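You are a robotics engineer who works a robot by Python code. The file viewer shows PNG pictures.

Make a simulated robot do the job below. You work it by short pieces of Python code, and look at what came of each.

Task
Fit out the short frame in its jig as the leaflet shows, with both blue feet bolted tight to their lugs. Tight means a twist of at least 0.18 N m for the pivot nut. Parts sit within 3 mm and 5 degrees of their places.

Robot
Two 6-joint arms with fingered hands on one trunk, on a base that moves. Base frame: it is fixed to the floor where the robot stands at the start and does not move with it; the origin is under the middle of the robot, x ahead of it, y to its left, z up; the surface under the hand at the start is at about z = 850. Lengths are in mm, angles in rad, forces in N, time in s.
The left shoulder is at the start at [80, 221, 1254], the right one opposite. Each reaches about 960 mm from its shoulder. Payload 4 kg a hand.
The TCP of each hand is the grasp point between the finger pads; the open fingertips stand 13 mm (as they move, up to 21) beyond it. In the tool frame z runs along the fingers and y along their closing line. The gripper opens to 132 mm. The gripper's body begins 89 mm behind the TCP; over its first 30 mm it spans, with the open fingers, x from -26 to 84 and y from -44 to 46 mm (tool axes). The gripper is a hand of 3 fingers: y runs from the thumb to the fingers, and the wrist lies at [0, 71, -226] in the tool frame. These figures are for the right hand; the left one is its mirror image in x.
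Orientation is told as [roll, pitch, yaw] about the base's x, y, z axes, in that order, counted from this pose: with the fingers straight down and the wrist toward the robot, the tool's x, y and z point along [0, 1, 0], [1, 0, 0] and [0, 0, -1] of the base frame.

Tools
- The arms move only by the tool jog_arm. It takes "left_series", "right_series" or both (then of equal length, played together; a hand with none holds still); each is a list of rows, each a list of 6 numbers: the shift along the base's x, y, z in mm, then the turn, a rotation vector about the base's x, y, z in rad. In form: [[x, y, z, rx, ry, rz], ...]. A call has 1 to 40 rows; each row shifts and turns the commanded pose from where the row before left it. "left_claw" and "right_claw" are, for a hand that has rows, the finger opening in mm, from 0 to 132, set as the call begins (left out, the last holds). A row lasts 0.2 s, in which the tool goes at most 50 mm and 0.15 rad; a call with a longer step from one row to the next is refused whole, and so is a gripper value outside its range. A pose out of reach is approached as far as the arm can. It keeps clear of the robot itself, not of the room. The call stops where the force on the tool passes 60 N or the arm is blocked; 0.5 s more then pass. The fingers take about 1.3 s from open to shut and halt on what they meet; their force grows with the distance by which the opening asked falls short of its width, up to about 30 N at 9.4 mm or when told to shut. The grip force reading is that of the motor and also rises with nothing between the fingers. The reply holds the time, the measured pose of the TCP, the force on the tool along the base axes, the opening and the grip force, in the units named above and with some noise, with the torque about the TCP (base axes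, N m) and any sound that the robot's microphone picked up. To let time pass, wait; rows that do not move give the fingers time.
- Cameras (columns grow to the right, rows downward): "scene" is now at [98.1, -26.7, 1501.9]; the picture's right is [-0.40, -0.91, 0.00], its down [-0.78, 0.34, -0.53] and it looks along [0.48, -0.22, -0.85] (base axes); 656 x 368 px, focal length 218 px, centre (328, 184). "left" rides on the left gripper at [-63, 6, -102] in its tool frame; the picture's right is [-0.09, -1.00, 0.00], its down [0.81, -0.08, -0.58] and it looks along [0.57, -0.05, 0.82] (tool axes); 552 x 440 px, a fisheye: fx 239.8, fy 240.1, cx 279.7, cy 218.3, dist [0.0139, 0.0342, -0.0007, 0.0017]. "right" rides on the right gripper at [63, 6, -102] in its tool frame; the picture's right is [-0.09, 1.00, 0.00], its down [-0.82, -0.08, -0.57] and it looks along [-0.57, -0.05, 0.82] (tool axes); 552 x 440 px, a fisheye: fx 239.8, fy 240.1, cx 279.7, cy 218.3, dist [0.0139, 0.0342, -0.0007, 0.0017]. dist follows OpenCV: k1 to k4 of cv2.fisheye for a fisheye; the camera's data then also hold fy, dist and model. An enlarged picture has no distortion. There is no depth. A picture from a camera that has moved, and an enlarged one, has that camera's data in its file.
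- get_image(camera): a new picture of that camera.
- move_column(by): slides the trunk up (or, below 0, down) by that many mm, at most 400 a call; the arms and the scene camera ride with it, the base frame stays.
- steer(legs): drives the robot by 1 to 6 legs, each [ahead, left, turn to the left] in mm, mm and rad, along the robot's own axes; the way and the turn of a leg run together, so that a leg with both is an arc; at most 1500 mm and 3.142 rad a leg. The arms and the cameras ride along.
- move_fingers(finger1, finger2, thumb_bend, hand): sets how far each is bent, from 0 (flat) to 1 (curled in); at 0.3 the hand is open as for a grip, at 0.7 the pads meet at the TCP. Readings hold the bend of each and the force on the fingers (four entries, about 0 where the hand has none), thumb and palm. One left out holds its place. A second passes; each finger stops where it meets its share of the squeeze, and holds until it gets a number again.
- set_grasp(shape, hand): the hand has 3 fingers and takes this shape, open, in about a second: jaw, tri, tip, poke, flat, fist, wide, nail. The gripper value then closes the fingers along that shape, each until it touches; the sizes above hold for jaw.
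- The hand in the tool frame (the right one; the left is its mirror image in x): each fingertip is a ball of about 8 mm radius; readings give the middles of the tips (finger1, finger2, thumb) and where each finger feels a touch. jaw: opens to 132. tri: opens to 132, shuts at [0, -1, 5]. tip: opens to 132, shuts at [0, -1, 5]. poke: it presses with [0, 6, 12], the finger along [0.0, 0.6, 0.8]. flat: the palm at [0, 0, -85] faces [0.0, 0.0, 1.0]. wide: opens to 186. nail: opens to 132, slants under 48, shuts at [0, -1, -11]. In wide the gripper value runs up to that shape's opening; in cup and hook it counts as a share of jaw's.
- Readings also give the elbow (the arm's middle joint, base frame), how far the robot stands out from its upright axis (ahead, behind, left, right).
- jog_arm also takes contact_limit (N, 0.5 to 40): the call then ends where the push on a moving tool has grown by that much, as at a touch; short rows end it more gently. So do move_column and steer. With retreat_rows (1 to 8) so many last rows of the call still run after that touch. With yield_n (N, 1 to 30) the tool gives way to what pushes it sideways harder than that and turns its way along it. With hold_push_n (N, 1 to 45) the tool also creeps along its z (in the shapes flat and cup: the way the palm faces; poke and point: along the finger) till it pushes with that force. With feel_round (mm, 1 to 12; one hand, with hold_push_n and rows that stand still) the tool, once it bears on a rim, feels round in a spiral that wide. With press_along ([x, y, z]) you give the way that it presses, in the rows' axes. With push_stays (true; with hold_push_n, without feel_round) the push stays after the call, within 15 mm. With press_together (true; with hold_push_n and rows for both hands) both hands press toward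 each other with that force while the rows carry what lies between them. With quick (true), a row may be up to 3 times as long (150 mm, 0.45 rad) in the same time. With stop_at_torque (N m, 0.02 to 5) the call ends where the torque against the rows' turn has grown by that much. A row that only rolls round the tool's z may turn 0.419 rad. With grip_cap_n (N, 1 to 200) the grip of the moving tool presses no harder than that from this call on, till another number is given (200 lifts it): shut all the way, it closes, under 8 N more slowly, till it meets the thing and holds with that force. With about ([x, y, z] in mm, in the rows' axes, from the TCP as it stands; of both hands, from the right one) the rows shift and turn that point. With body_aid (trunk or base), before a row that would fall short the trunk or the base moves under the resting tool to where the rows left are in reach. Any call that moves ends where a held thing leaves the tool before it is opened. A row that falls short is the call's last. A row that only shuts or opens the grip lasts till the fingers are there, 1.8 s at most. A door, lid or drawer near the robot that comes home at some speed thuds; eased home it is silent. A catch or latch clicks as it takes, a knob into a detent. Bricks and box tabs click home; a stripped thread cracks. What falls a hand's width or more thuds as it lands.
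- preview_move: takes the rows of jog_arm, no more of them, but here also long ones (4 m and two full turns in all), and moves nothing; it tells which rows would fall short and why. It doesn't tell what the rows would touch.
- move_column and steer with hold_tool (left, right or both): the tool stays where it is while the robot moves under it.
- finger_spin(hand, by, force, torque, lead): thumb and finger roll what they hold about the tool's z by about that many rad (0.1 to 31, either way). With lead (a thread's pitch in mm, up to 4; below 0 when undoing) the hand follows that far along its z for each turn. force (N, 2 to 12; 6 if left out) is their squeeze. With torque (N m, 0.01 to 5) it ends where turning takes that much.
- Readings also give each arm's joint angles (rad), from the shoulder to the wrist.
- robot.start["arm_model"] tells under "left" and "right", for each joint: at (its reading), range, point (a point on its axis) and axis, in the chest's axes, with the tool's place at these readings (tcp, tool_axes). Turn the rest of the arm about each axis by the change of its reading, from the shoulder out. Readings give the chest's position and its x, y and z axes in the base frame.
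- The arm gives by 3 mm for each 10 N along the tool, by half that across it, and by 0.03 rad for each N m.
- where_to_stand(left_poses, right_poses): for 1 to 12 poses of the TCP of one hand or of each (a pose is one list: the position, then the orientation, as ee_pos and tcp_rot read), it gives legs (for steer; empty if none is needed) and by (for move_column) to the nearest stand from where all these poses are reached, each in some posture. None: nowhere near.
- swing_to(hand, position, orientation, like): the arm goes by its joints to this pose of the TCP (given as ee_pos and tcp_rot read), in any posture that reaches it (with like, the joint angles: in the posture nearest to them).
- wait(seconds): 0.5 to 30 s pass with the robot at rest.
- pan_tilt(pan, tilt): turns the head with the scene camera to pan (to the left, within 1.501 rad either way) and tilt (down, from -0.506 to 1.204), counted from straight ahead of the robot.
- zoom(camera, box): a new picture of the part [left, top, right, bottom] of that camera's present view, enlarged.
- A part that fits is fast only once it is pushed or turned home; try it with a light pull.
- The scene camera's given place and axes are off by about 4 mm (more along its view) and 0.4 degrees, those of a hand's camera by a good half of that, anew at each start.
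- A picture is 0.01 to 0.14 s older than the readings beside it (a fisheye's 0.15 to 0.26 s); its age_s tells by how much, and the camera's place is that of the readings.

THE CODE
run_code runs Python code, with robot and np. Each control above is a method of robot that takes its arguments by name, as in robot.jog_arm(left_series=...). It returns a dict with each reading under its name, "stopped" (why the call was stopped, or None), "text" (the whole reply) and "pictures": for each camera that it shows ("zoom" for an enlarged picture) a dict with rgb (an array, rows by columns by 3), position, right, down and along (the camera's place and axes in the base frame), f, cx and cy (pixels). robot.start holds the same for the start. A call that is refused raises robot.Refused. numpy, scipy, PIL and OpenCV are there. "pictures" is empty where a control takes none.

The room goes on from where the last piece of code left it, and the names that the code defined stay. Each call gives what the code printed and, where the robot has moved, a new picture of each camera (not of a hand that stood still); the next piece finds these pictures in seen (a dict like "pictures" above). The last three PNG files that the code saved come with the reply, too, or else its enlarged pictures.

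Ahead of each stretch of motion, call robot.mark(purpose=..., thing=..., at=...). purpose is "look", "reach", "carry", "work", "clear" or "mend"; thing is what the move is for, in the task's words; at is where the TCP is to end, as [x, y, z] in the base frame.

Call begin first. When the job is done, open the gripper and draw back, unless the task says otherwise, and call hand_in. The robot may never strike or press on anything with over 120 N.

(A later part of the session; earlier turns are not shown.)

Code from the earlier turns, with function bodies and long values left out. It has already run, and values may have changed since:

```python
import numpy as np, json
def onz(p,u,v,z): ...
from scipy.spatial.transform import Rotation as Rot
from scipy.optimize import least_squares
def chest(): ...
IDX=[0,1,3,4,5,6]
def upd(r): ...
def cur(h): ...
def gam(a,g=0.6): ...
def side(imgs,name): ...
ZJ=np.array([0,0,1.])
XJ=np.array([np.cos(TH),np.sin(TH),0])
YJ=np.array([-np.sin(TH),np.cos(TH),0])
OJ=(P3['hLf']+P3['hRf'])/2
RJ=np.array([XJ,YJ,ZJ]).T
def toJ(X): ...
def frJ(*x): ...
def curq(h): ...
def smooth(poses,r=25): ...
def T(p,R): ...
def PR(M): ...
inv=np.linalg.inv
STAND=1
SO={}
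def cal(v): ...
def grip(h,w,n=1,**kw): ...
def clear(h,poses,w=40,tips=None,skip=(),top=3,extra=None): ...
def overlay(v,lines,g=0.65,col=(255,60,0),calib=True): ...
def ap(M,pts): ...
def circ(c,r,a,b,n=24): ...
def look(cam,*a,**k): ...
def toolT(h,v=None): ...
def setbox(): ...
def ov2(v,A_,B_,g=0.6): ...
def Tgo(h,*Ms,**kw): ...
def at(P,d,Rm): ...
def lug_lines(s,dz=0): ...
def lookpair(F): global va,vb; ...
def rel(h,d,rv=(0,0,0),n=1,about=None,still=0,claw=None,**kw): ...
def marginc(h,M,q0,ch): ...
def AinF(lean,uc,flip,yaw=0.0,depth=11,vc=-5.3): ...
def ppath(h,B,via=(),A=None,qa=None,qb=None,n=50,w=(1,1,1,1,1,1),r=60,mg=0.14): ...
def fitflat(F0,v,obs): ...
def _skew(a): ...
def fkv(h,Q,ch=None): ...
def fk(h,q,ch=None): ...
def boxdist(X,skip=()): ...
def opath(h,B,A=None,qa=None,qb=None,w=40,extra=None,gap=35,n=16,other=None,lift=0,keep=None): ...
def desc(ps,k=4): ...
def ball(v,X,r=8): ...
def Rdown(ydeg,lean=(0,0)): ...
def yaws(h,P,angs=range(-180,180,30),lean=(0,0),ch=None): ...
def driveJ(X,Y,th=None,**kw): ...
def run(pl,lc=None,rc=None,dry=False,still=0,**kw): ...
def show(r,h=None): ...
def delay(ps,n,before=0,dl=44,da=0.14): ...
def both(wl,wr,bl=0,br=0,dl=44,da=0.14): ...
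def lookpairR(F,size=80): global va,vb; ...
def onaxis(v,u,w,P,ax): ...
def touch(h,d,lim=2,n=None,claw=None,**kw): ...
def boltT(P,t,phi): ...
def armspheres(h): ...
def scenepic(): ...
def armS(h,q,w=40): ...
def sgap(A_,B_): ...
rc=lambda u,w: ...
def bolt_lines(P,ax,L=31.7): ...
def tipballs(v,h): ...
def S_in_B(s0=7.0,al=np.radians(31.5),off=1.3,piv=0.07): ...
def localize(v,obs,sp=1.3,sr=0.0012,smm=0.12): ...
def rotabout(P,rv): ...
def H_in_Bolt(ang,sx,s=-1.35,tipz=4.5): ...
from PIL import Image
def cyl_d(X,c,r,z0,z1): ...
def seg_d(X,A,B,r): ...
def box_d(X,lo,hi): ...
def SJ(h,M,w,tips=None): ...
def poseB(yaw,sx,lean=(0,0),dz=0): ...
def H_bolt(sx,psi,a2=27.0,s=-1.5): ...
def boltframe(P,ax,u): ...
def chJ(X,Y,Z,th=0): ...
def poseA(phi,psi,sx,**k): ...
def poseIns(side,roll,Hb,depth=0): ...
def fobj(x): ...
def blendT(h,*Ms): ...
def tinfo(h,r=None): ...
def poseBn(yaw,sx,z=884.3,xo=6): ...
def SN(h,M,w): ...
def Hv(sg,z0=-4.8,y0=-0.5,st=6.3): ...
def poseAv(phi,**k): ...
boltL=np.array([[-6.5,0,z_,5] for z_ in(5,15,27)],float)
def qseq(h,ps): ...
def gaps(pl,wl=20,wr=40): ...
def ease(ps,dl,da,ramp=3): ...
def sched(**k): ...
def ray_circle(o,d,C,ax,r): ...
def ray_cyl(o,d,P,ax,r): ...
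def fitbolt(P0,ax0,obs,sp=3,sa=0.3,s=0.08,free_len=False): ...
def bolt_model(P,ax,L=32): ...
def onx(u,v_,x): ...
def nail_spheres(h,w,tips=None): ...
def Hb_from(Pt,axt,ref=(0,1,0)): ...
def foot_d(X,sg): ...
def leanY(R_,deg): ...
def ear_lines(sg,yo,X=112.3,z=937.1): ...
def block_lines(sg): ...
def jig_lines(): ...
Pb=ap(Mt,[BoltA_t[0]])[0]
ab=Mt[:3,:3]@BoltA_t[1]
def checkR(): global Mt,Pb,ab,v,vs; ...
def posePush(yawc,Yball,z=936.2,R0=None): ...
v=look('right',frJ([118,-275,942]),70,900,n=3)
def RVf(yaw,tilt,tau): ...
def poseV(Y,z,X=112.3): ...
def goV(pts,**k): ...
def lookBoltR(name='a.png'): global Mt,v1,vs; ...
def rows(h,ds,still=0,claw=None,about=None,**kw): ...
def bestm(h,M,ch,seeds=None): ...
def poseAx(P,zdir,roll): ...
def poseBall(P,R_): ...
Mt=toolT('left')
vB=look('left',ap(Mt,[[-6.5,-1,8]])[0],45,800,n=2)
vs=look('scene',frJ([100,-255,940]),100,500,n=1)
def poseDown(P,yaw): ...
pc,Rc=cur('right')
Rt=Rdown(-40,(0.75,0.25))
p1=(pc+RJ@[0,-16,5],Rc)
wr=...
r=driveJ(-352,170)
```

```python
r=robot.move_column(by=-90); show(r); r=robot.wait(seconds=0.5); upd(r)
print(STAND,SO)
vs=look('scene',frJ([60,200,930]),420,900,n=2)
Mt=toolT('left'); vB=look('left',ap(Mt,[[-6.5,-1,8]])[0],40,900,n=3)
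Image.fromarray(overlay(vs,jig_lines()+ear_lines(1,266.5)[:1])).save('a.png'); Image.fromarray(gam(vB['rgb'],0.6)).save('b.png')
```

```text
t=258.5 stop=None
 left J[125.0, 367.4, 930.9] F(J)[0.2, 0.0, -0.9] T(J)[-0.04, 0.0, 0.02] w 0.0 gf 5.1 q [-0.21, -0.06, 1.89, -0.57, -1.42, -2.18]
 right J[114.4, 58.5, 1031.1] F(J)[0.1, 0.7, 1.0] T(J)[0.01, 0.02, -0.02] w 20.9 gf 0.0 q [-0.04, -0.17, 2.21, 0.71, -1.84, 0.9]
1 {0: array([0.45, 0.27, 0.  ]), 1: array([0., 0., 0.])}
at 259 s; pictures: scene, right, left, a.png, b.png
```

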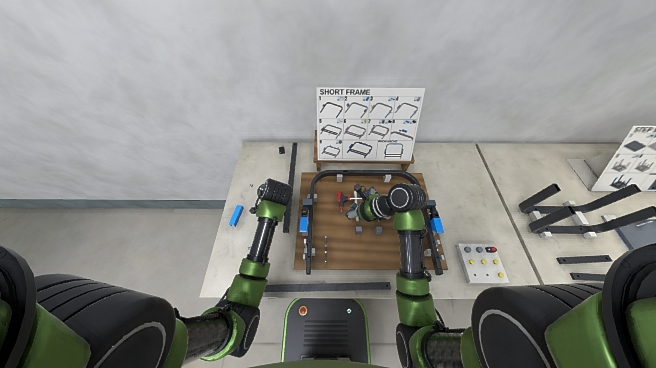

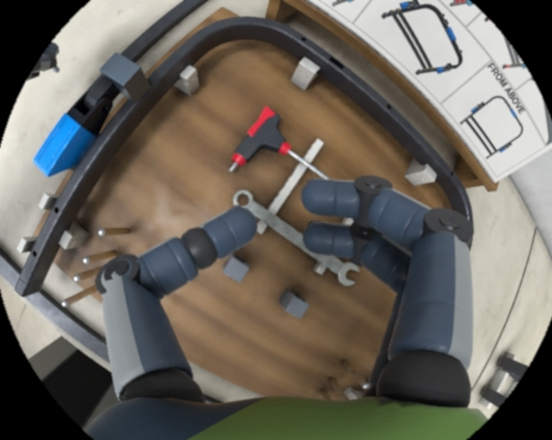

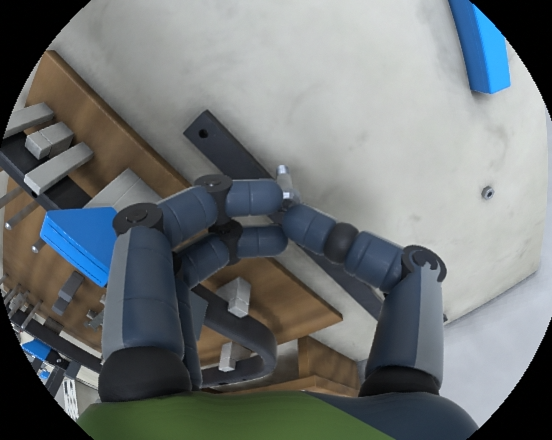

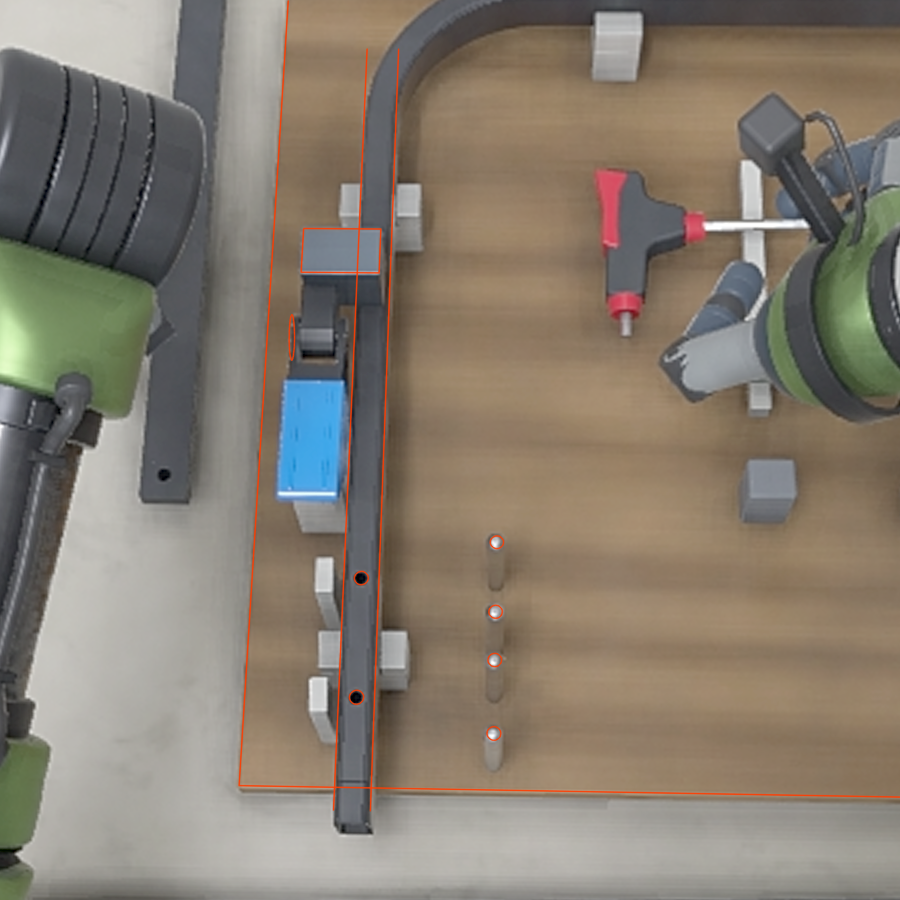

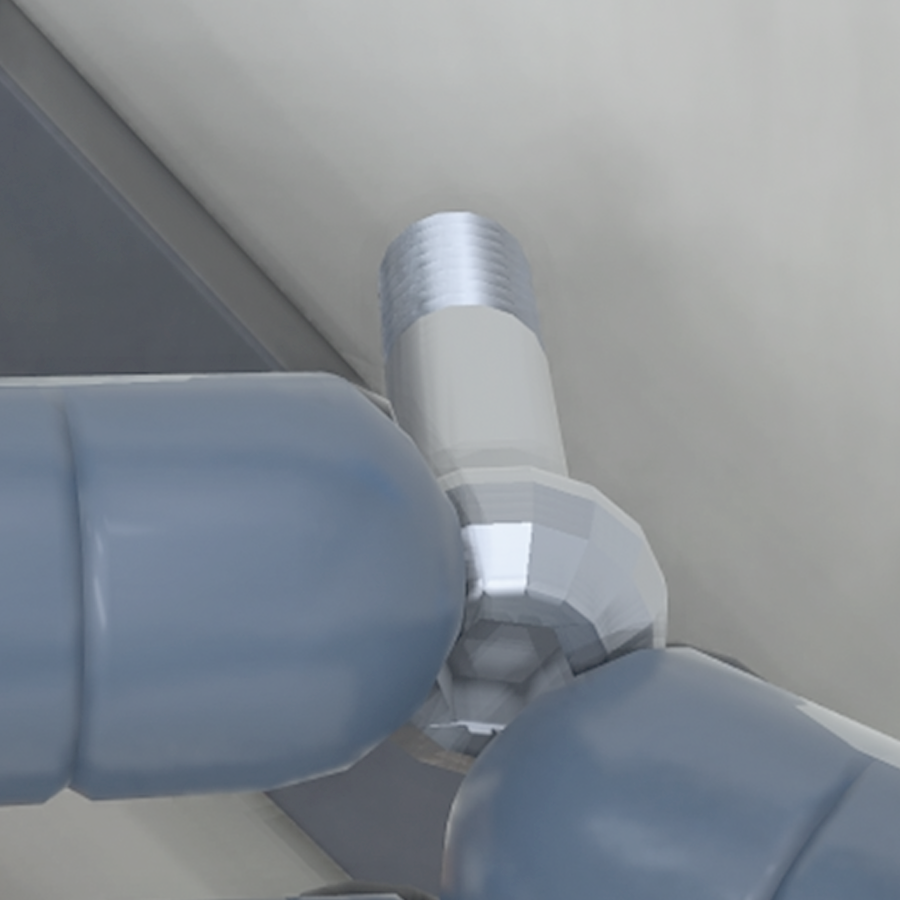

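```python
c1=cal(vB); Mt=toolT('left',vB)
obs=[(c1,'c',0,6.9,[(445,478),(495,467),(535,467),(595,486),(640,528),(664,580),(667,620)],0.1),
     (c1,'c',-4.6,3.7,[(470,590),(527,593),(565,607),(440,745),(470,757)],0.25),
     (c1,'c',20,3.95,[(392,335),(420,313),(465,305),(510,314),(540,340)],0.12),
     (c1,'c',29.8,3.95,[(382,262),(405,228),(455,211),(500,222),(528,255)],0.15),
     (c1,'s',0,3.95,[(548,360),(567,472),(386,350),(392,395)],0.1)]
P,ax=fitbolt(ap(Mt,[[-6.5,-1,-3]])[0],Mt[:3,2],obs)
BoltB_t=(ap(inv(Mt),[P])[0],Mt[:3,:3].T@ax); print(BoltB_t,'tip',BoltB_t[0]+32*BoltB_t[1])
vr=look('right',P+ax*12,80,600,n=3)
side([overlay(vB,bolt_model(P,ax)),overlay(vr,bolt_model(P,ax)+tipballs(vr,'left'))],'a.png')
HbB=Hb_from(*BoltB_t)
for ro in(60,75,90,105,120,135,150):
    M=poseIns('L',ro,HbB,24); X,r_=SN('left',M,0); d=foot_d(X,1)-r_
    print(ro,'tips %.1f links %.1f body %.0f table %.0f'%(d[[0,14,28]].min(),np.r_[d[4:14],d[18:28],d[32:42]].min(),d[42:].min(),(X[:,2]-r_).min()-861),bestm('left',M,chest()))
```

```text
res/sig [-1.  -0.2  0.5  0.9 -0.3  0.   1.2  2.2  0.8  0.7  1.8  1.6  2.4  1.2 -1.1 -1.1 -0.8 -0.2  0.4  0.2  0.1 -0.4 -1.  -1.6 -1.8 -3. ] 
 sd [0.35 0.29 0.85 0.01 0.  ]
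(array([-6.33, -1.19, -2.93]), array([-0.05,  0.05,  1.  ])) tip [-7.91  0.49 28.99]
60 tips 7.0 links 20.1 body 86 table 22 (0.11, [0.24, 0.2, 0.0, 1.14, 0.74, -1.9, -1.49])
75 tips 7.0 links 20.1 body 86 table 18 (0.25, [0.25, 0.14, 0.0, 1.25, 0.76, -1.76, -1.66])
90 tips 7.0 links 19.2 body 86 table 18 (0.4, [0.26, 0.07, 0.0, 1.33, 0.8, -1.61, -1.84])
105 tips 7.0 links 17.5 body 86 table 20 (0.48, [0.28, 0.02, 0.0, 1.38, 0.87, -1.46, -2.05])
120 tips 7.0 links 15.8 body 85 table 26 (0.44, [0.29, -0.02, 0.0, 1.4, 0.99, -1.32, -2.29])
135 tips 7.0 links 14.9 body 85 table 19 (0.41, [0.31, -0.05, 0.0, 1.39, 1.15, -1.2, -2.57])
150 tips 7.0 links 14.9 body 85 table 6 (0.11, [0.32, -0.07, 0.0, 1.35, 1.35, -1.13, -2.9])
at 259 s; pictures: a.png
```

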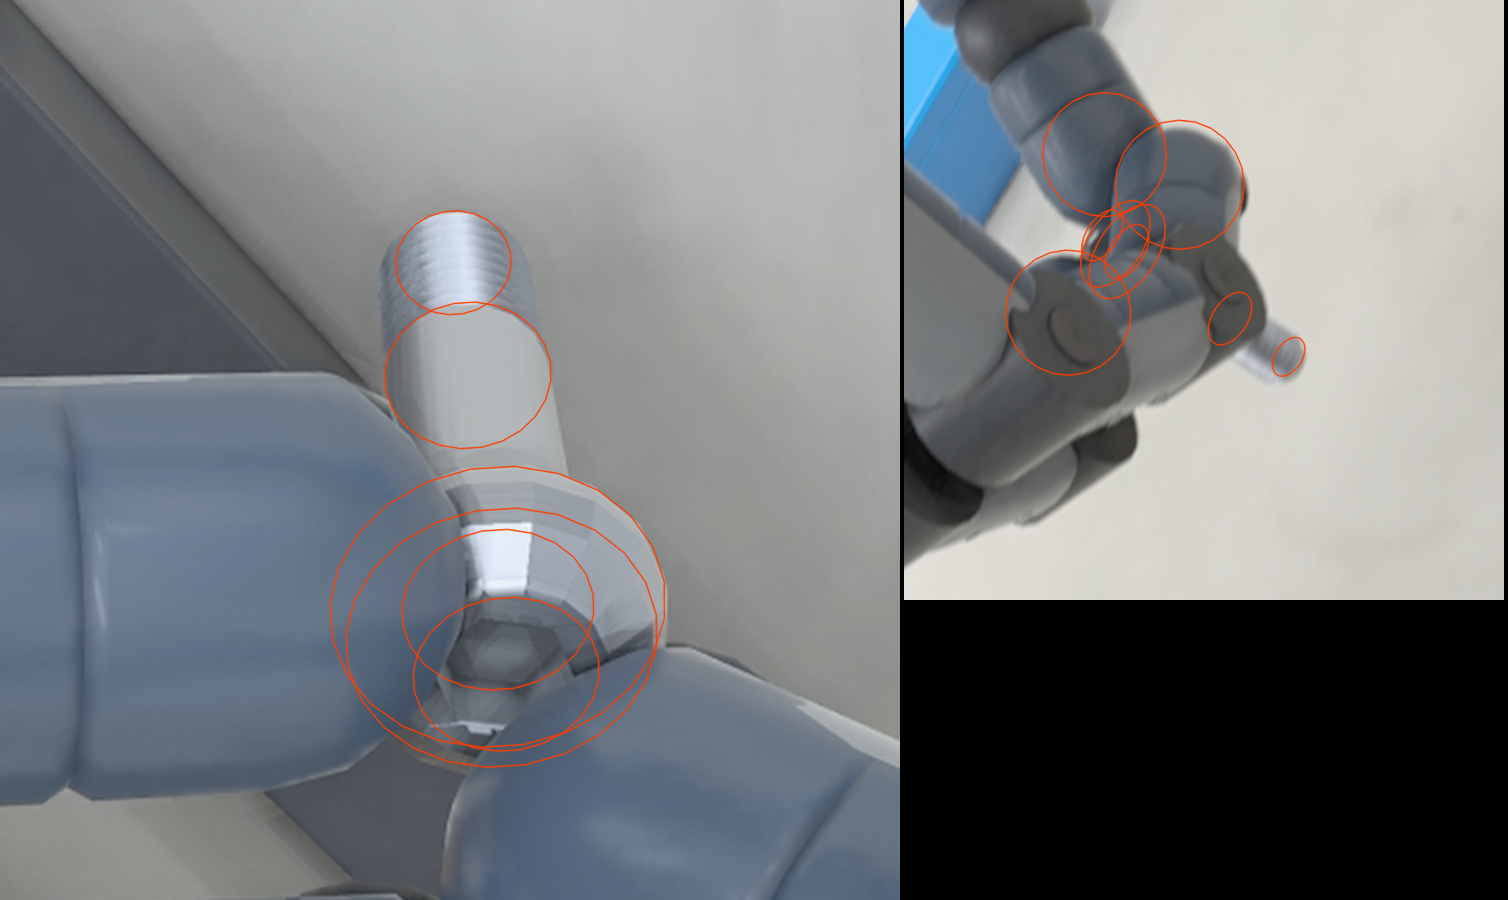

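```python
Mpre=poseIns('L',108,HbB,-6); Mp0=poseIns('L',108,HbB,-28)
b0,b1=blendT('left',Mp0,Mpre)
wl=ease(opath('left',b0,qb=np.array([0.3,0.0,0,1.4,0.9,-1.4,-2.1]),w=0,extra=boltL,gap=30)+[b1],30,0.11,2)
clear('left',wl[:-3],0,extra=boltL,skip=('earL','footL','lugL'))
r=run({'left':wl},still=3); tinfo('left',r)
def checkL(yo=266.5):
    global Mt,Pb,ab,v,vs
    Mt=toolT('left'); Pb=ap(Mt,[BoltB_t[0]])[0]; ab=Mt[:3,:3]@BoltB_t[1]; print('tip J',toJ(Pb+32*ab).round(2),'ax',(RJ.T@ab).round(3))
    v=look('left',frJ([112,276,937]),55,900,n=3)
    vs=look('scene',frJ([112,275,937]),70,600,n=4)
    vr=look('right',frJ([112,268,937]),70,600,n=2)
    E=ear_lines(1,yo)
    side([overlay(v,bolt_model(Pb,ab)+[E[0],E[4]]+block_lines(1)+lug_lines(1)[2:3],g=0.5),overlay(vs,bolt_model(Pb,ab)[-2:]+[E[0],E[4]]+block_lines(1))],'a.png')
    Image.fromarray(overlay(vr,bolt_model(Pb,ab)[-2:]+[E[0],E[3],E[5]]+block_lines(1),g=0.5)).save('b.png')
checkL()
```

```text
clear left [('blockL', (40.7, 15, 55)), ('table', (42.4, 5, 55)), ('cradL', (44.4, 15, 55))]
 left: 18 rows, ik err 0.0000, margins [1.46 0.4  0.69 1.98 0.48 0.81], end q [ 0.36  0.03  0.    1.36  0.89 -1.48 -2.14], elbow zmin 1109
t=263.3 stop=None
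 left J[118.1, 302.4, 939.7] F(J)[0.4, -0.5, 0.2] T(J)[-0.0, 0.02, 0.02] w 0.0 gf 5.7 q [0.35, 0.03, 1.38, 0.88, -1.49, -2.13]
  left J [118.1 302.4 939.7]  miss(J) [ 0.3  0.9 -0.6] rot miss [3. 6. 5.]
  tipsJ [[103.7, 312.4, 944.4], [127.4, 314.7, 948.1], [120.0, 314.5, 931.4]] TCP [118.4 302.6 939.8]
   ['left_touch: [[-8.1, 3.8, -3.7], -, [-3.5, -5.0, -6.0]]'] tips [[-12.0, 8.3, -10.9], [11.8, 4.5, -11.7], [-0.4, -9.2, -11.5]] F [5.7, 0.0, 0.0, 0.0, 4.6, 0.0]
tip J [112.68 273.24 936.83] ax [ 0.01 -1.   -0.  ]
at 263 s; pictures: scene, left, a.png, b.png
```

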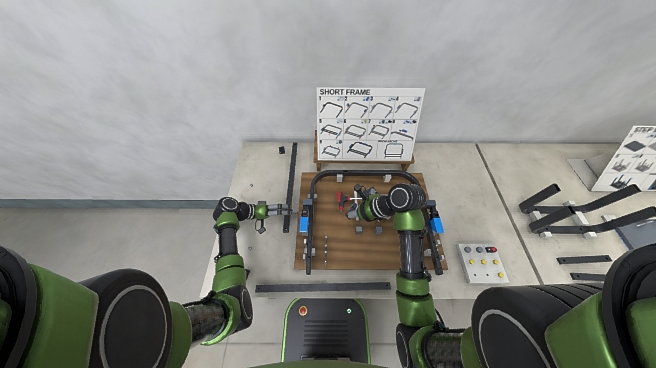

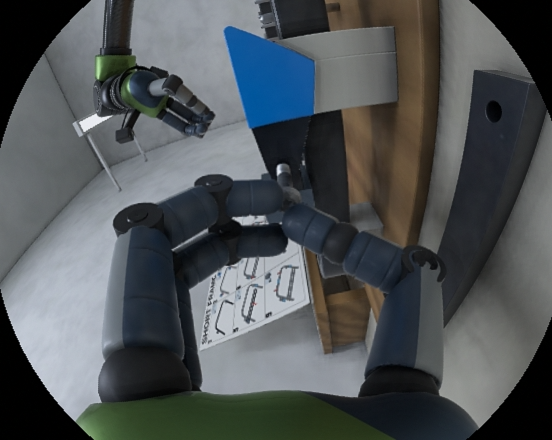

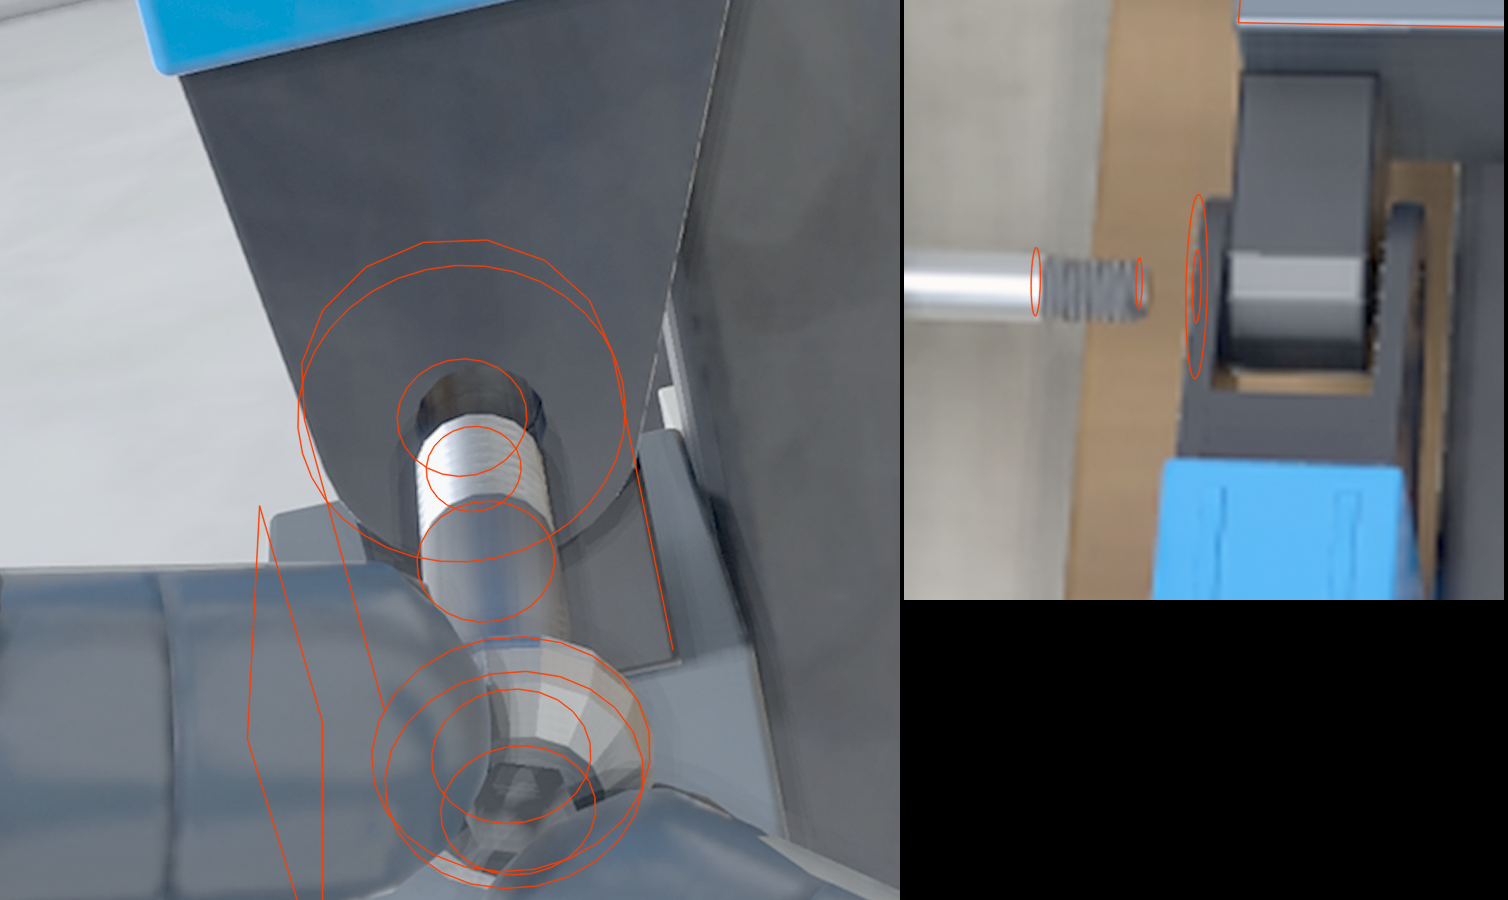

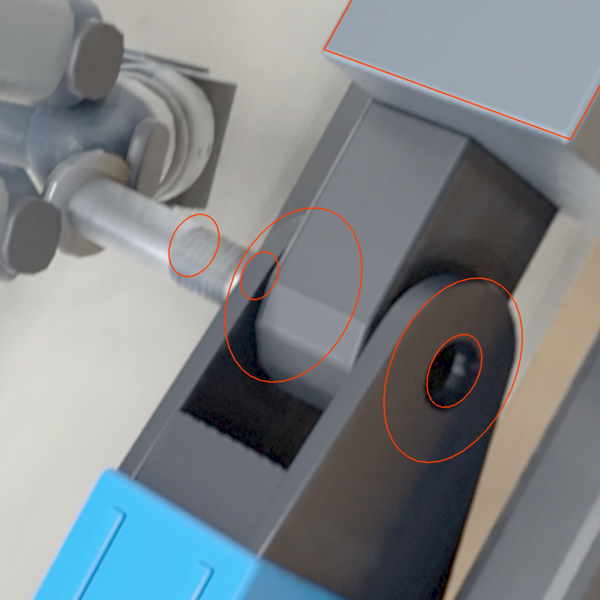

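```python
robot.mark(purpose='work',thing='bolt through left foot and lug',at=frJ([118,264,940]).round().tolist())
r=rows('left',[(0.1,-3,-0.5)]+[(0,-3,0)]*5,contact_limit=3); tinfo('left',r)
if not r['stopped']:
    r=rows('left',[(0,-3.2,0)]*7,contact_limit=3); tinfo('left',r)
r=robot.wait(seconds=0.5); upd(r); print(RJ.T@r['left_mean force'])
checkL()
```

```text
t=265.1 stop=None
 left J[118.7, 283.7, 939.4] F(J)[0.7, 0.9, -0.4] T(J)[0.0, -0.02, 0.0] w 0.0 gf 5.3 q [0.31, 0.01, 1.39, 0.89, -1.45, -2.1]
  tipsJ [[104.1, 293.3, 943.9], [127.8, 295.5, 947.6], [120.4, 295.4, 930.8]] TCP [118.8 283.5 939.3]
   ['left_touch: [[-7.6, 4.1, -3.4], -, [-4.0, -5.7, -6.2]]'] tips [[-12.0, 8.3, -10.9], [11.8, 4.5, -11.7], [-0.4, -9.2, -11.5]] F [6.2, 0.0, 0.0, 0.0, 4.8, 0.1]
t=267.3 stop=stopped in row 7 (left hand): the force on the tool changed by as much as was asked; the commanded pose now lies on the row's line, as far along as the tool got
 left J[117.8, 264.4, 941.5] F(J)[-1.0, -0.3, 0.7] T(J)[0.01, -0.05, -0.01] w 0.0 gf 5.1 q [0.26, -0.0, 1.42, 0.89, -1.42, -2.06]
  >> stopped in row 7 (left hand): the force on the tool changed by as much as was asked; the commanded pose now lies on the row's line, as far along as the tool got
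  tipsJ [[103.1, 273.8, 945.4], [126.8, 276.0, 949.1], [119.2, 275.3, 933.4]] TCP [117.7 264.  940.8]
   ['left_touch: [[-8.3, 4.2, -3.8], -, [-3.2, -4.8, -5.9]]'] tips [[-12.0, 8.3, -10.9], [11.8, 4.5, -11.7], [-0.3, -8.1, -10.9]] F [7.1, 0.0, 0.0, 0.1, 5.2, 0.0]
[-0.1   0.26 -0.36]
tip J [112.06 235.03 937.75] ax [ 0. -1. -0.]
at 268 s; pictures: scene, left, a.png, b.png
```

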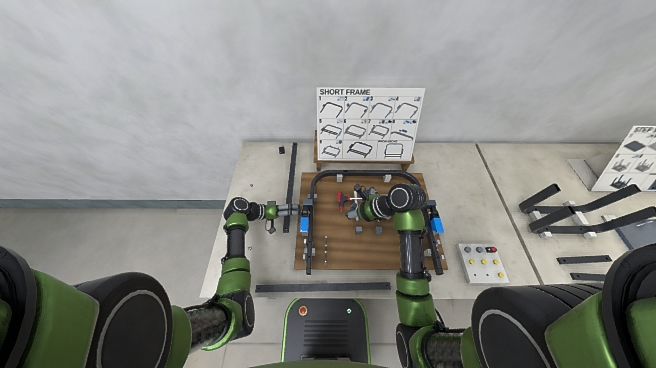

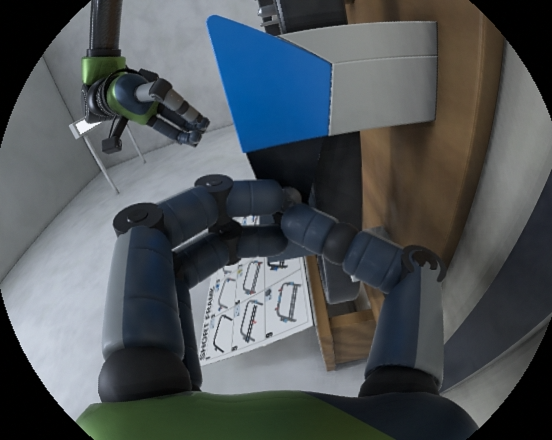

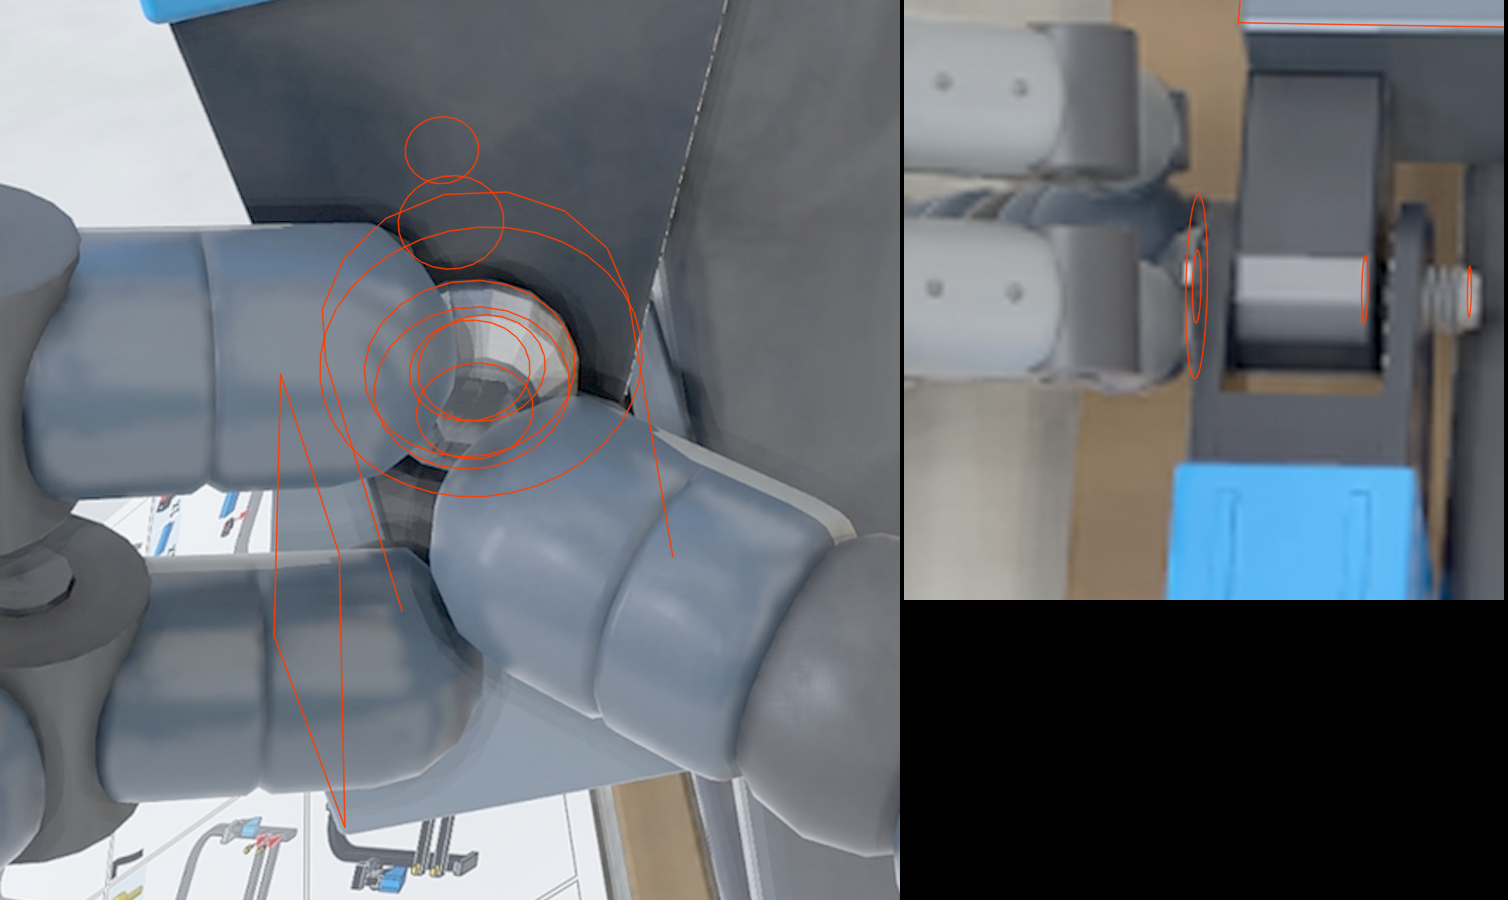

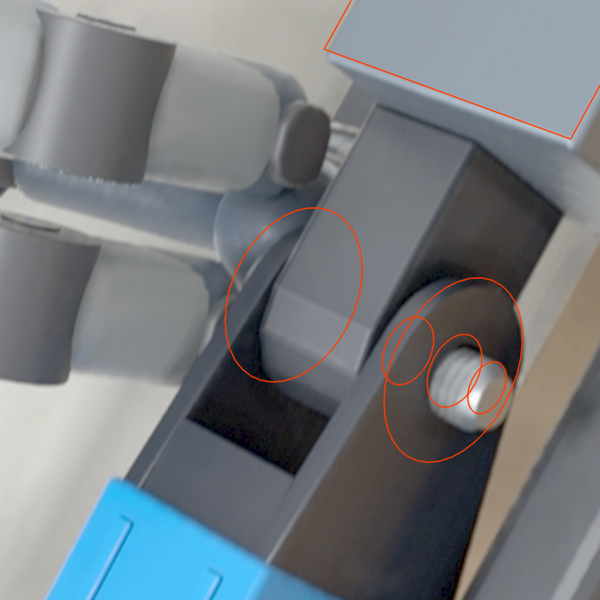

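```python
vs=look('scene',frJ([105,-252,940]),80,500,n=3)
vn=look('right',frJ([-6,472,855]),50,500,n=3)
vt=look('right',frJ([165,15,885]),260,1000,n=2,up=XJ)
side([gam(vs['rgb'],0.6),gam(vn['rgb'],0.6)],'a.png'); Image.fromarray(gam(vt['rgb'],0.7)).save('b.png')
vlf=look('right',frJ([450,0,1060]),420,1000,n=2,up=ZJ)
vlf2=look('scene',frJ([455,-150,1120]),130,900,n=4,up=ZJ)
Image.fromarray(vlf2['rgb']).save('c.png')
```

```text
at 268 s; pictures: a.png, b.png, c.png
```

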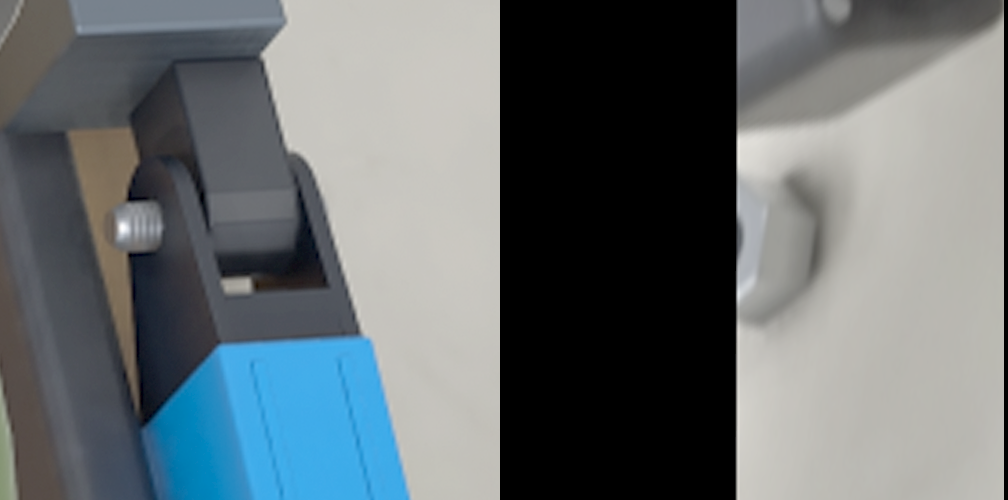

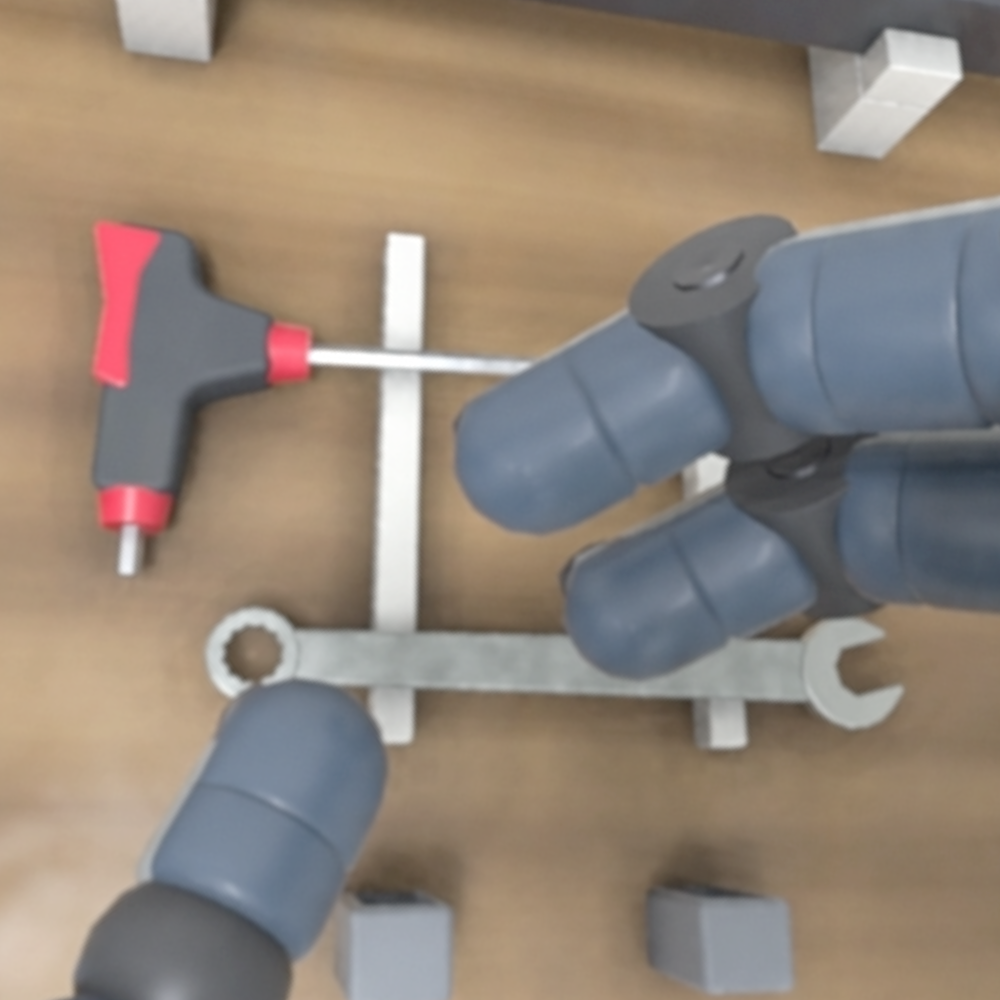

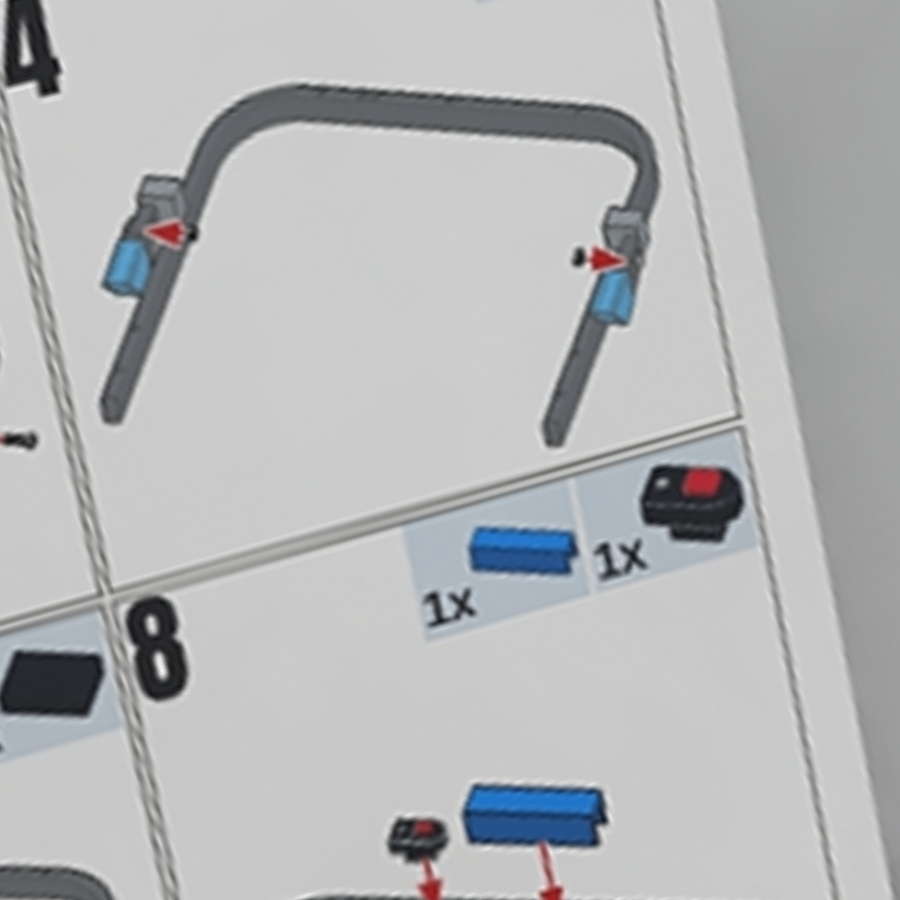

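```python
ML_hold=toolT('left'); qL_hold=curq('left').copy()
def Hnut(sx=-1,zc=-2.2):
    """tool in the nut frame (z=nut axis pointing away from the hand, origin nut centre, x=tool y)"""
    Rb=np.array([[0,1,0],[-1,0,0],[0,0,1.]]); return T(-Rb@[6*sx,-0.8,zc],Rb)
def poseNut(side,roll,Yc,Hn,pitch=0):
    sg=1 if side=='L' else -1; r=np.radians(roll); ax=np.array([0,sg*np.cos(pitch),-np.sin(pitch)])
    return boltframe([112.3,sg*Yc,937.1],ax,[np.cos(r),0,np.sin(r)])@Hn
Hn=Hnut(); print(np.linalg.det(Hn[:3,:3]))
for ro in(10,20,30,40,50,60):
    M=poseNut('L',ro,233,Hn); X,r_=SN('right',M,4); d=foot_d(X,1)-r_
    print(ro,'x',(RJ.T@M[:3,0]).round(2),'f1 %.1f f2 %.1f th %.1f low %.0f'%(d[:14].min(),d[14:28].min(),d[28:42].min(),(X[42:,2]-r_[42:]).min()),bestm('right',M,chest()))
QR=[]
for yw in(-40,-60,-80,-100):
    m,q=bestm('right',poseDown([-6,472,850],yw),chest()); print(yw,m,q); QR.append(np.array(q))
SR=np.vstack([armS('right',q,20) for q in QR[:3]]+[armS('right',np.array(bestm('right',poseDown([-6,430,960],-60),chest())[1]),20)])
def fobj(x):
    q=np.insert(x,2,0); S=armS('left',q,20); g=sgap(SR,S); b=(boxdist((S[:,:3]-OJ)@RJ)-S[:,3]).min()
    return np.r_[(q-qL_hold)[IDX]*[2,2,1.5,.7,.7,.5],max(0,50-g)/5,max(0,50-b)/5]
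for st in([0.7,0.3,1.4,0.9,-1.4,-2.0],[0.4,0.7,1.3,0.9,-1.4,-2.0]):
    s=least_squares(fobj,st); q=np.insert(s.x,2,0); S=armS('left',q,20); p,Rm,pt=fk('left',q)
    print(q.round(2),round(s.cost,2),toJ(p).round(),'elbow',toJ(pt[3]).round(),'wrist',toJ(pt[5]).round(),'gap',sgap(SR,S))
```

```text
1.0
10 x [-0.17  0.    0.98] f1 0.4 f2 -1.6 th 9.1 low 897 (0.02, [-0.13, 0.39, 0.0, 0.67, 1.18, -1.99, -0.75])
20 x [-0.34  0.    0.94] f1 3.4 f2 -1.7 th 7.3 low 903 (0.07, [-0.13, 0.34, 0.0, 0.8, 1.12, -1.94, -0.85])
30 x [-0.5  -0.    0.87] f1 7.3 f2 -1.4 th 4.4 low 905 (0.13, [-0.13, 0.29, 0.0, 0.9, 1.06, -1.88, -0.95])
40 x [-0.64 -0.    0.77] f1 11.4 f2 -0.8 th 1.9 low 901 (0.2, [-0.14, 0.25, 0.0, 1.0, 1.02, -1.81, -1.05])
50 x [-0.77 -0.    0.64] f1 10.8 f2 0.4 th -0.3 low 898 (0.28, [-0.14, 0.21, 0.0, 1.09, 0.97, -1.73, -1.16])
60 x [-0.87 -0.    0.5 ] f1 10.0 f2 1.9 th -2.1 low 895 (0.37, [-0.14, 0.17, 0.0, 1.16, 0.94, -1.64, -1.27])
-40 0.35 [-0.97, 0.67, 0.0, 0.6, 0.73, -1.27, 1.45]
-60 0.56 [-0.99, 0.54, 0.0, 0.81, 0.7, -1.11, 1.8]
-80 0.7 [-1.01, 0.46, 0.0, 0.95, 0.56, -0.93, 2.18]
-100 0.34 [-1.05, 0.42, 0.0, 1.02, 0.31, -0.79, 2.66]
[ 0.69  0.19  0.    1.44  0.9  -1.4  -2.  ] 0.44 [ 219.  506. 1033.] elbow [-192.  459. 1125.] wrist [  73.  678. 1106.] gap 49.805233424290236
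[ 0.68  0.19  0.    1.46  0.89 -1.41 -2.03] 0.44 [ 217.  504. 1039.] elbow [-192.  459. 1125.] wrist [  74.  676. 1115.] gap 49.82663295795231
at 268 s; pictures: none, as the robot has not moved
```

```python
qLw=q.copy()
robot.mark(purpose='clear',thing='bolt in the left lug',at=fk('left',qLw)[0].round().tolist())
r=grip('left',15); tinfo('left',r)
pc,Rc=cur('left'); p1=(pc+RJ@[0,18,0],Rc)
wl=ease([(pc,Rc)]+opath('left',fk('left',qLw)[:2],A=p1,qb=qLw,w=15),44,0.14,1)
NUT2=np.array([-6.3,471.9,852.7])
Mn1=poseDown(NUT2+[4,0,55],-62)
w1=opath('right',PR(Mn1),qb=np.array([-0.99,0.5,0,0.9,0.7,-1.2,1.8]),w=20,gap=45)
wr=ease(w1,44,0.14,2)
pl=sched(left=(wl,0),right=(wr,2)); print(gaps(pl,15,20)); clear('right',pl['right'],20); clear('left',pl['left'][3:],15)
robot.mark(purpose='reach',thing='nut',at=frJ(NUT2).round().tolist())
r=run(pl,rc=20,still=3)
vn=look('right',frJ(NUT2+[0,0,3]),36,700,n=4); vs=look('scene',frJ([112,255,937]),70,600,n=3)
def hexl(C,ang,ax=ZJ,u=XJ,t=6.5,af=13):
    w_=np.cross(ax,u); a=np.radians(ang+30+60*np.arange(7)); ring=np.array([np.cos(k)*u+np.sin(k)*w_ for k in a])*af/np.sqrt(3)
    return [list(C+ring+ax*t/2),list(C+ring-ax*t/2),circ(C+ax*t/2,3.4,u,w_)]
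side([overlay(vn,hexl(frJ(NUT2),0)),gam(vs['rgb'],0.6)],'a.png')
```

```text
t=268.9 stop=None
 left J[117.8, 265.0, 939.9] F(J)[0.1, 0.6, 0.3] T(J)[-0.0, 0.01, 0.04] w 14.7 gf 0.0 q [0.26, -0.0, 1.41, 0.89, -1.42, -2.07]
  tips [[-11.7, 16.5, -10.3], [12.4, 14.9, -11.1], [-0.2, -17.0, -12.2]] forces [0.1, 0.0, 0.0, 0.0, 0.1, 0.0]
  tipsJ [[101.2, 273.4, 952.1], [124.5, 275.6, 958.0], [122.2, 277.8, 923.8]] TCP [118.1 264.7 939.6]
   [] tips [[-11.7, 16.5, -10.3], [12.4, 14.9, -11.1], [-0.2, -17.0, -12.2]] F [0.1, 0.0, 0.0, 0.0, 0.1, 0.0]
[183, 201, 229, 246, 252, 248, 243, 235, 205, 176, 150, 118, 88, 59, 45, 37]
 clear right [('footL', (43.1, 9, 14)), ('table', (43.7, 15, 0)), ('earL', (46.1, 9, 14))]
 clear left [('table', (68.6, 0, 38)), ('earL', (74.9, 0, 0)), ('blockL', (76.0, 0, 0))]
 left: 15 rows, ik err 0.0000, margins [1.19 0.46 1.1  1.97 0.54 0.9 ], end q [ 0.68  0.19  0.    1.46  0.89 -1.41 -2.03], elbow zmin 1111
 right: 15 rows, ik err 0.0000, margins [0.89 0.3  0.37 2.14 0.17 1.04], end q [-0.98  0.49  0.    1.07  0.64 -1.26  1.96], elbow zmin 1108
t=273.3 stop=None
 left J[217.3, 503.1, 1038.6] F(J)[0.4, -0.0, 0.5] T(J)[0.03, 0.01, 0.02] w 15.2 gf 0.1 q [0.68, 0.18, 1.48, 0.9, -1.41, -2.03]
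 right J[-2.2, 472.7, 907.2] F(J)[0.5, 0.4, -0.5] T(J)[-0.02, -0.02, 0.0] w 20.9 gf 0.1 q [-0.98, 0.48, 1.09, 0.64, -1.26, 1.96]
  left J [ 217.3  503.1 1038.6]  miss(J) [-0.1 -1.1 -0.7] rot miss [-3. -4. -6.]
  right J [ -2.2 472.7 907.2]  miss(J) [ 0.1  0.8 -0.5] rot miss [ 3.  1. -1.]
at 273 s; pictures: scene, right, left, a.png
```

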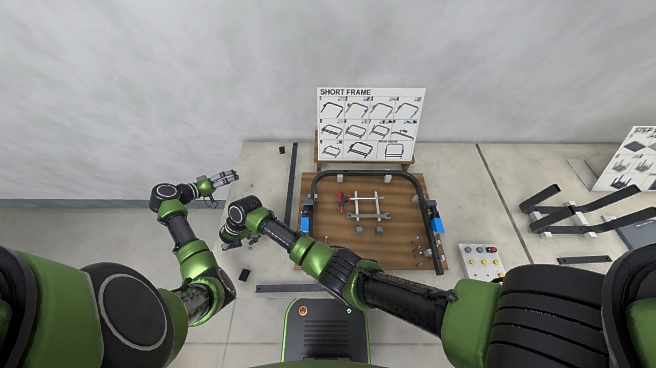

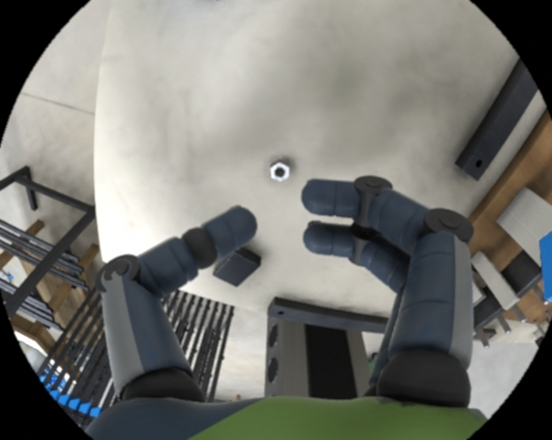

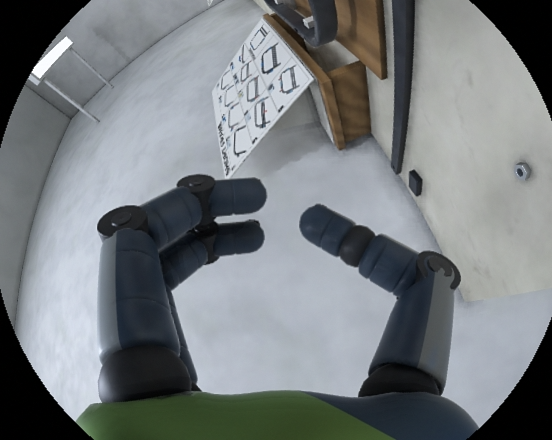

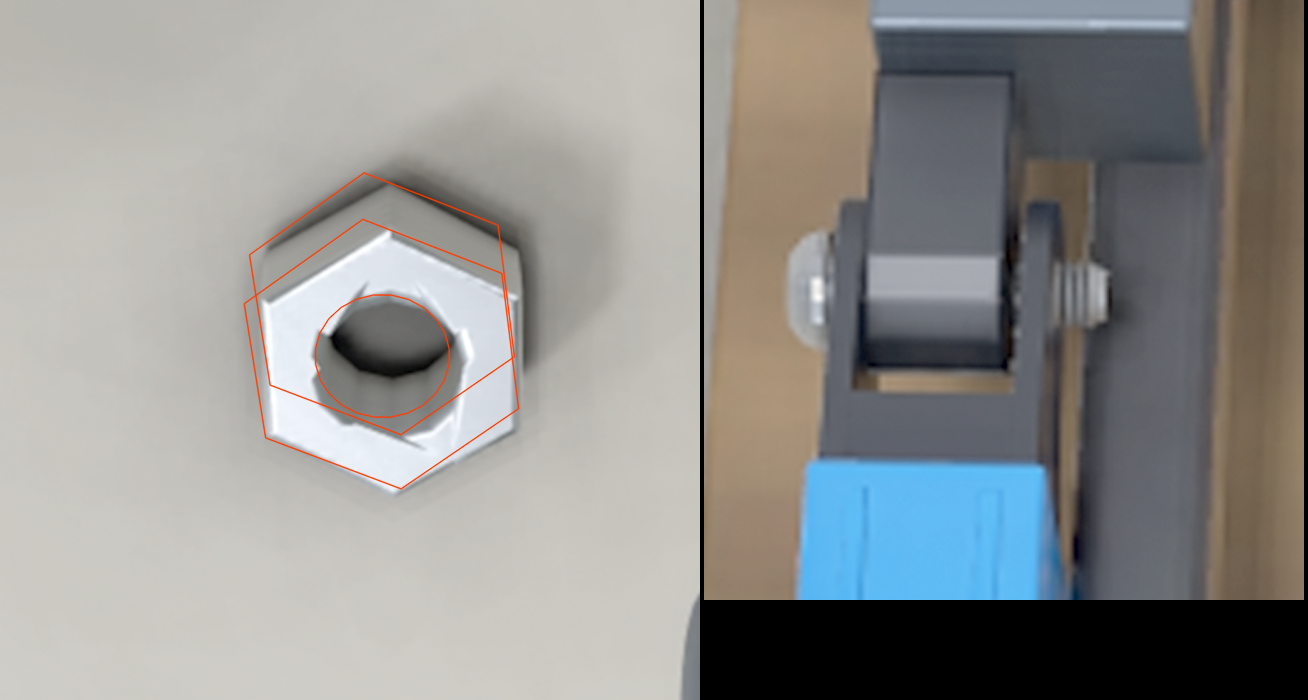

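```python
def hexfit(v,px,z):
    c_=cal(v); Pp=np.array([toJ(onz(c_,u,w,z)) for u,w in px]); C=Pp.mean(0); d=Pp[:,:2]-C[:2]
    a=np.degrees(np.angle(np.exp(6j*np.arctan2(d[:,1],d[:,0])).sum())/6); print('centre',C.round(2),'r',np.linalg.norm(d,axis=1).round(2),'flat normal',round((a+30+30)%60-30,1)); return C,(a+60)%60-30
C,an=hexfit(vn,[(389,233),(516,297),(515,430),(397,491),(273,433),(264,302)],856.0)
NUT2=np.r_[C[:2],852.7]; yw=an-60+18; print(yw)
def poseNutPick(C,yaw,sx,h=0):
    Rm=Rdown(yaw); return T(frJ([C[0],C[1],849.5+h])-Rm@[6*sx,-0.8,-1.4],Rm)
Tgo('right',poseNutPick(NUT2,yw,-1,25),poseNutPick(NUT2,yw,-1,6),dl=16,still=3)
Mt=toolT('right'); vn=look('right',frJ(NUT2+[0,0,3]),55,800,n=3)
Image.fromarray(overlay(vn,hexl(frJ(NUT2),an)+tipballs(vn,'right'))).save('a.png'); print('nut in tool',ap(inv(Mt),[frJ(NUT2)]))
```

```text
centre [ -6.54 471.26 856.  ] r [7.21 7.24 7.21 7.08 7.17 7.32] flat normal -6.0
-47.98317432217199
 right: 4 rows, ik err 0.0000, margins [0.89 0.95 0.66 2.13 0.73 1.04], end q [-0.97  0.62  0.    0.69  0.73 -1.22  1.59], elbow zmin 1173
t=274.7 stop=None
 right J[-0.2, 473.7, 853.2] F(J)[-0.6, -0.6, -0.8] T(J)[-0.0, 0.01, 0.01] w 20.9 gf 0.0 q [-0.98, 0.6, 0.74, 0.72, -1.23, 1.61]
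  right J [ -0.2 473.7 853.2]  miss(J) [ 1.7 -1.2 -0.6] rot miss [-2. -3. -1.]
nut in tool [[-6.48 -2.49  0.89]]
at 275 s; pictures: scene, right, a.png
```

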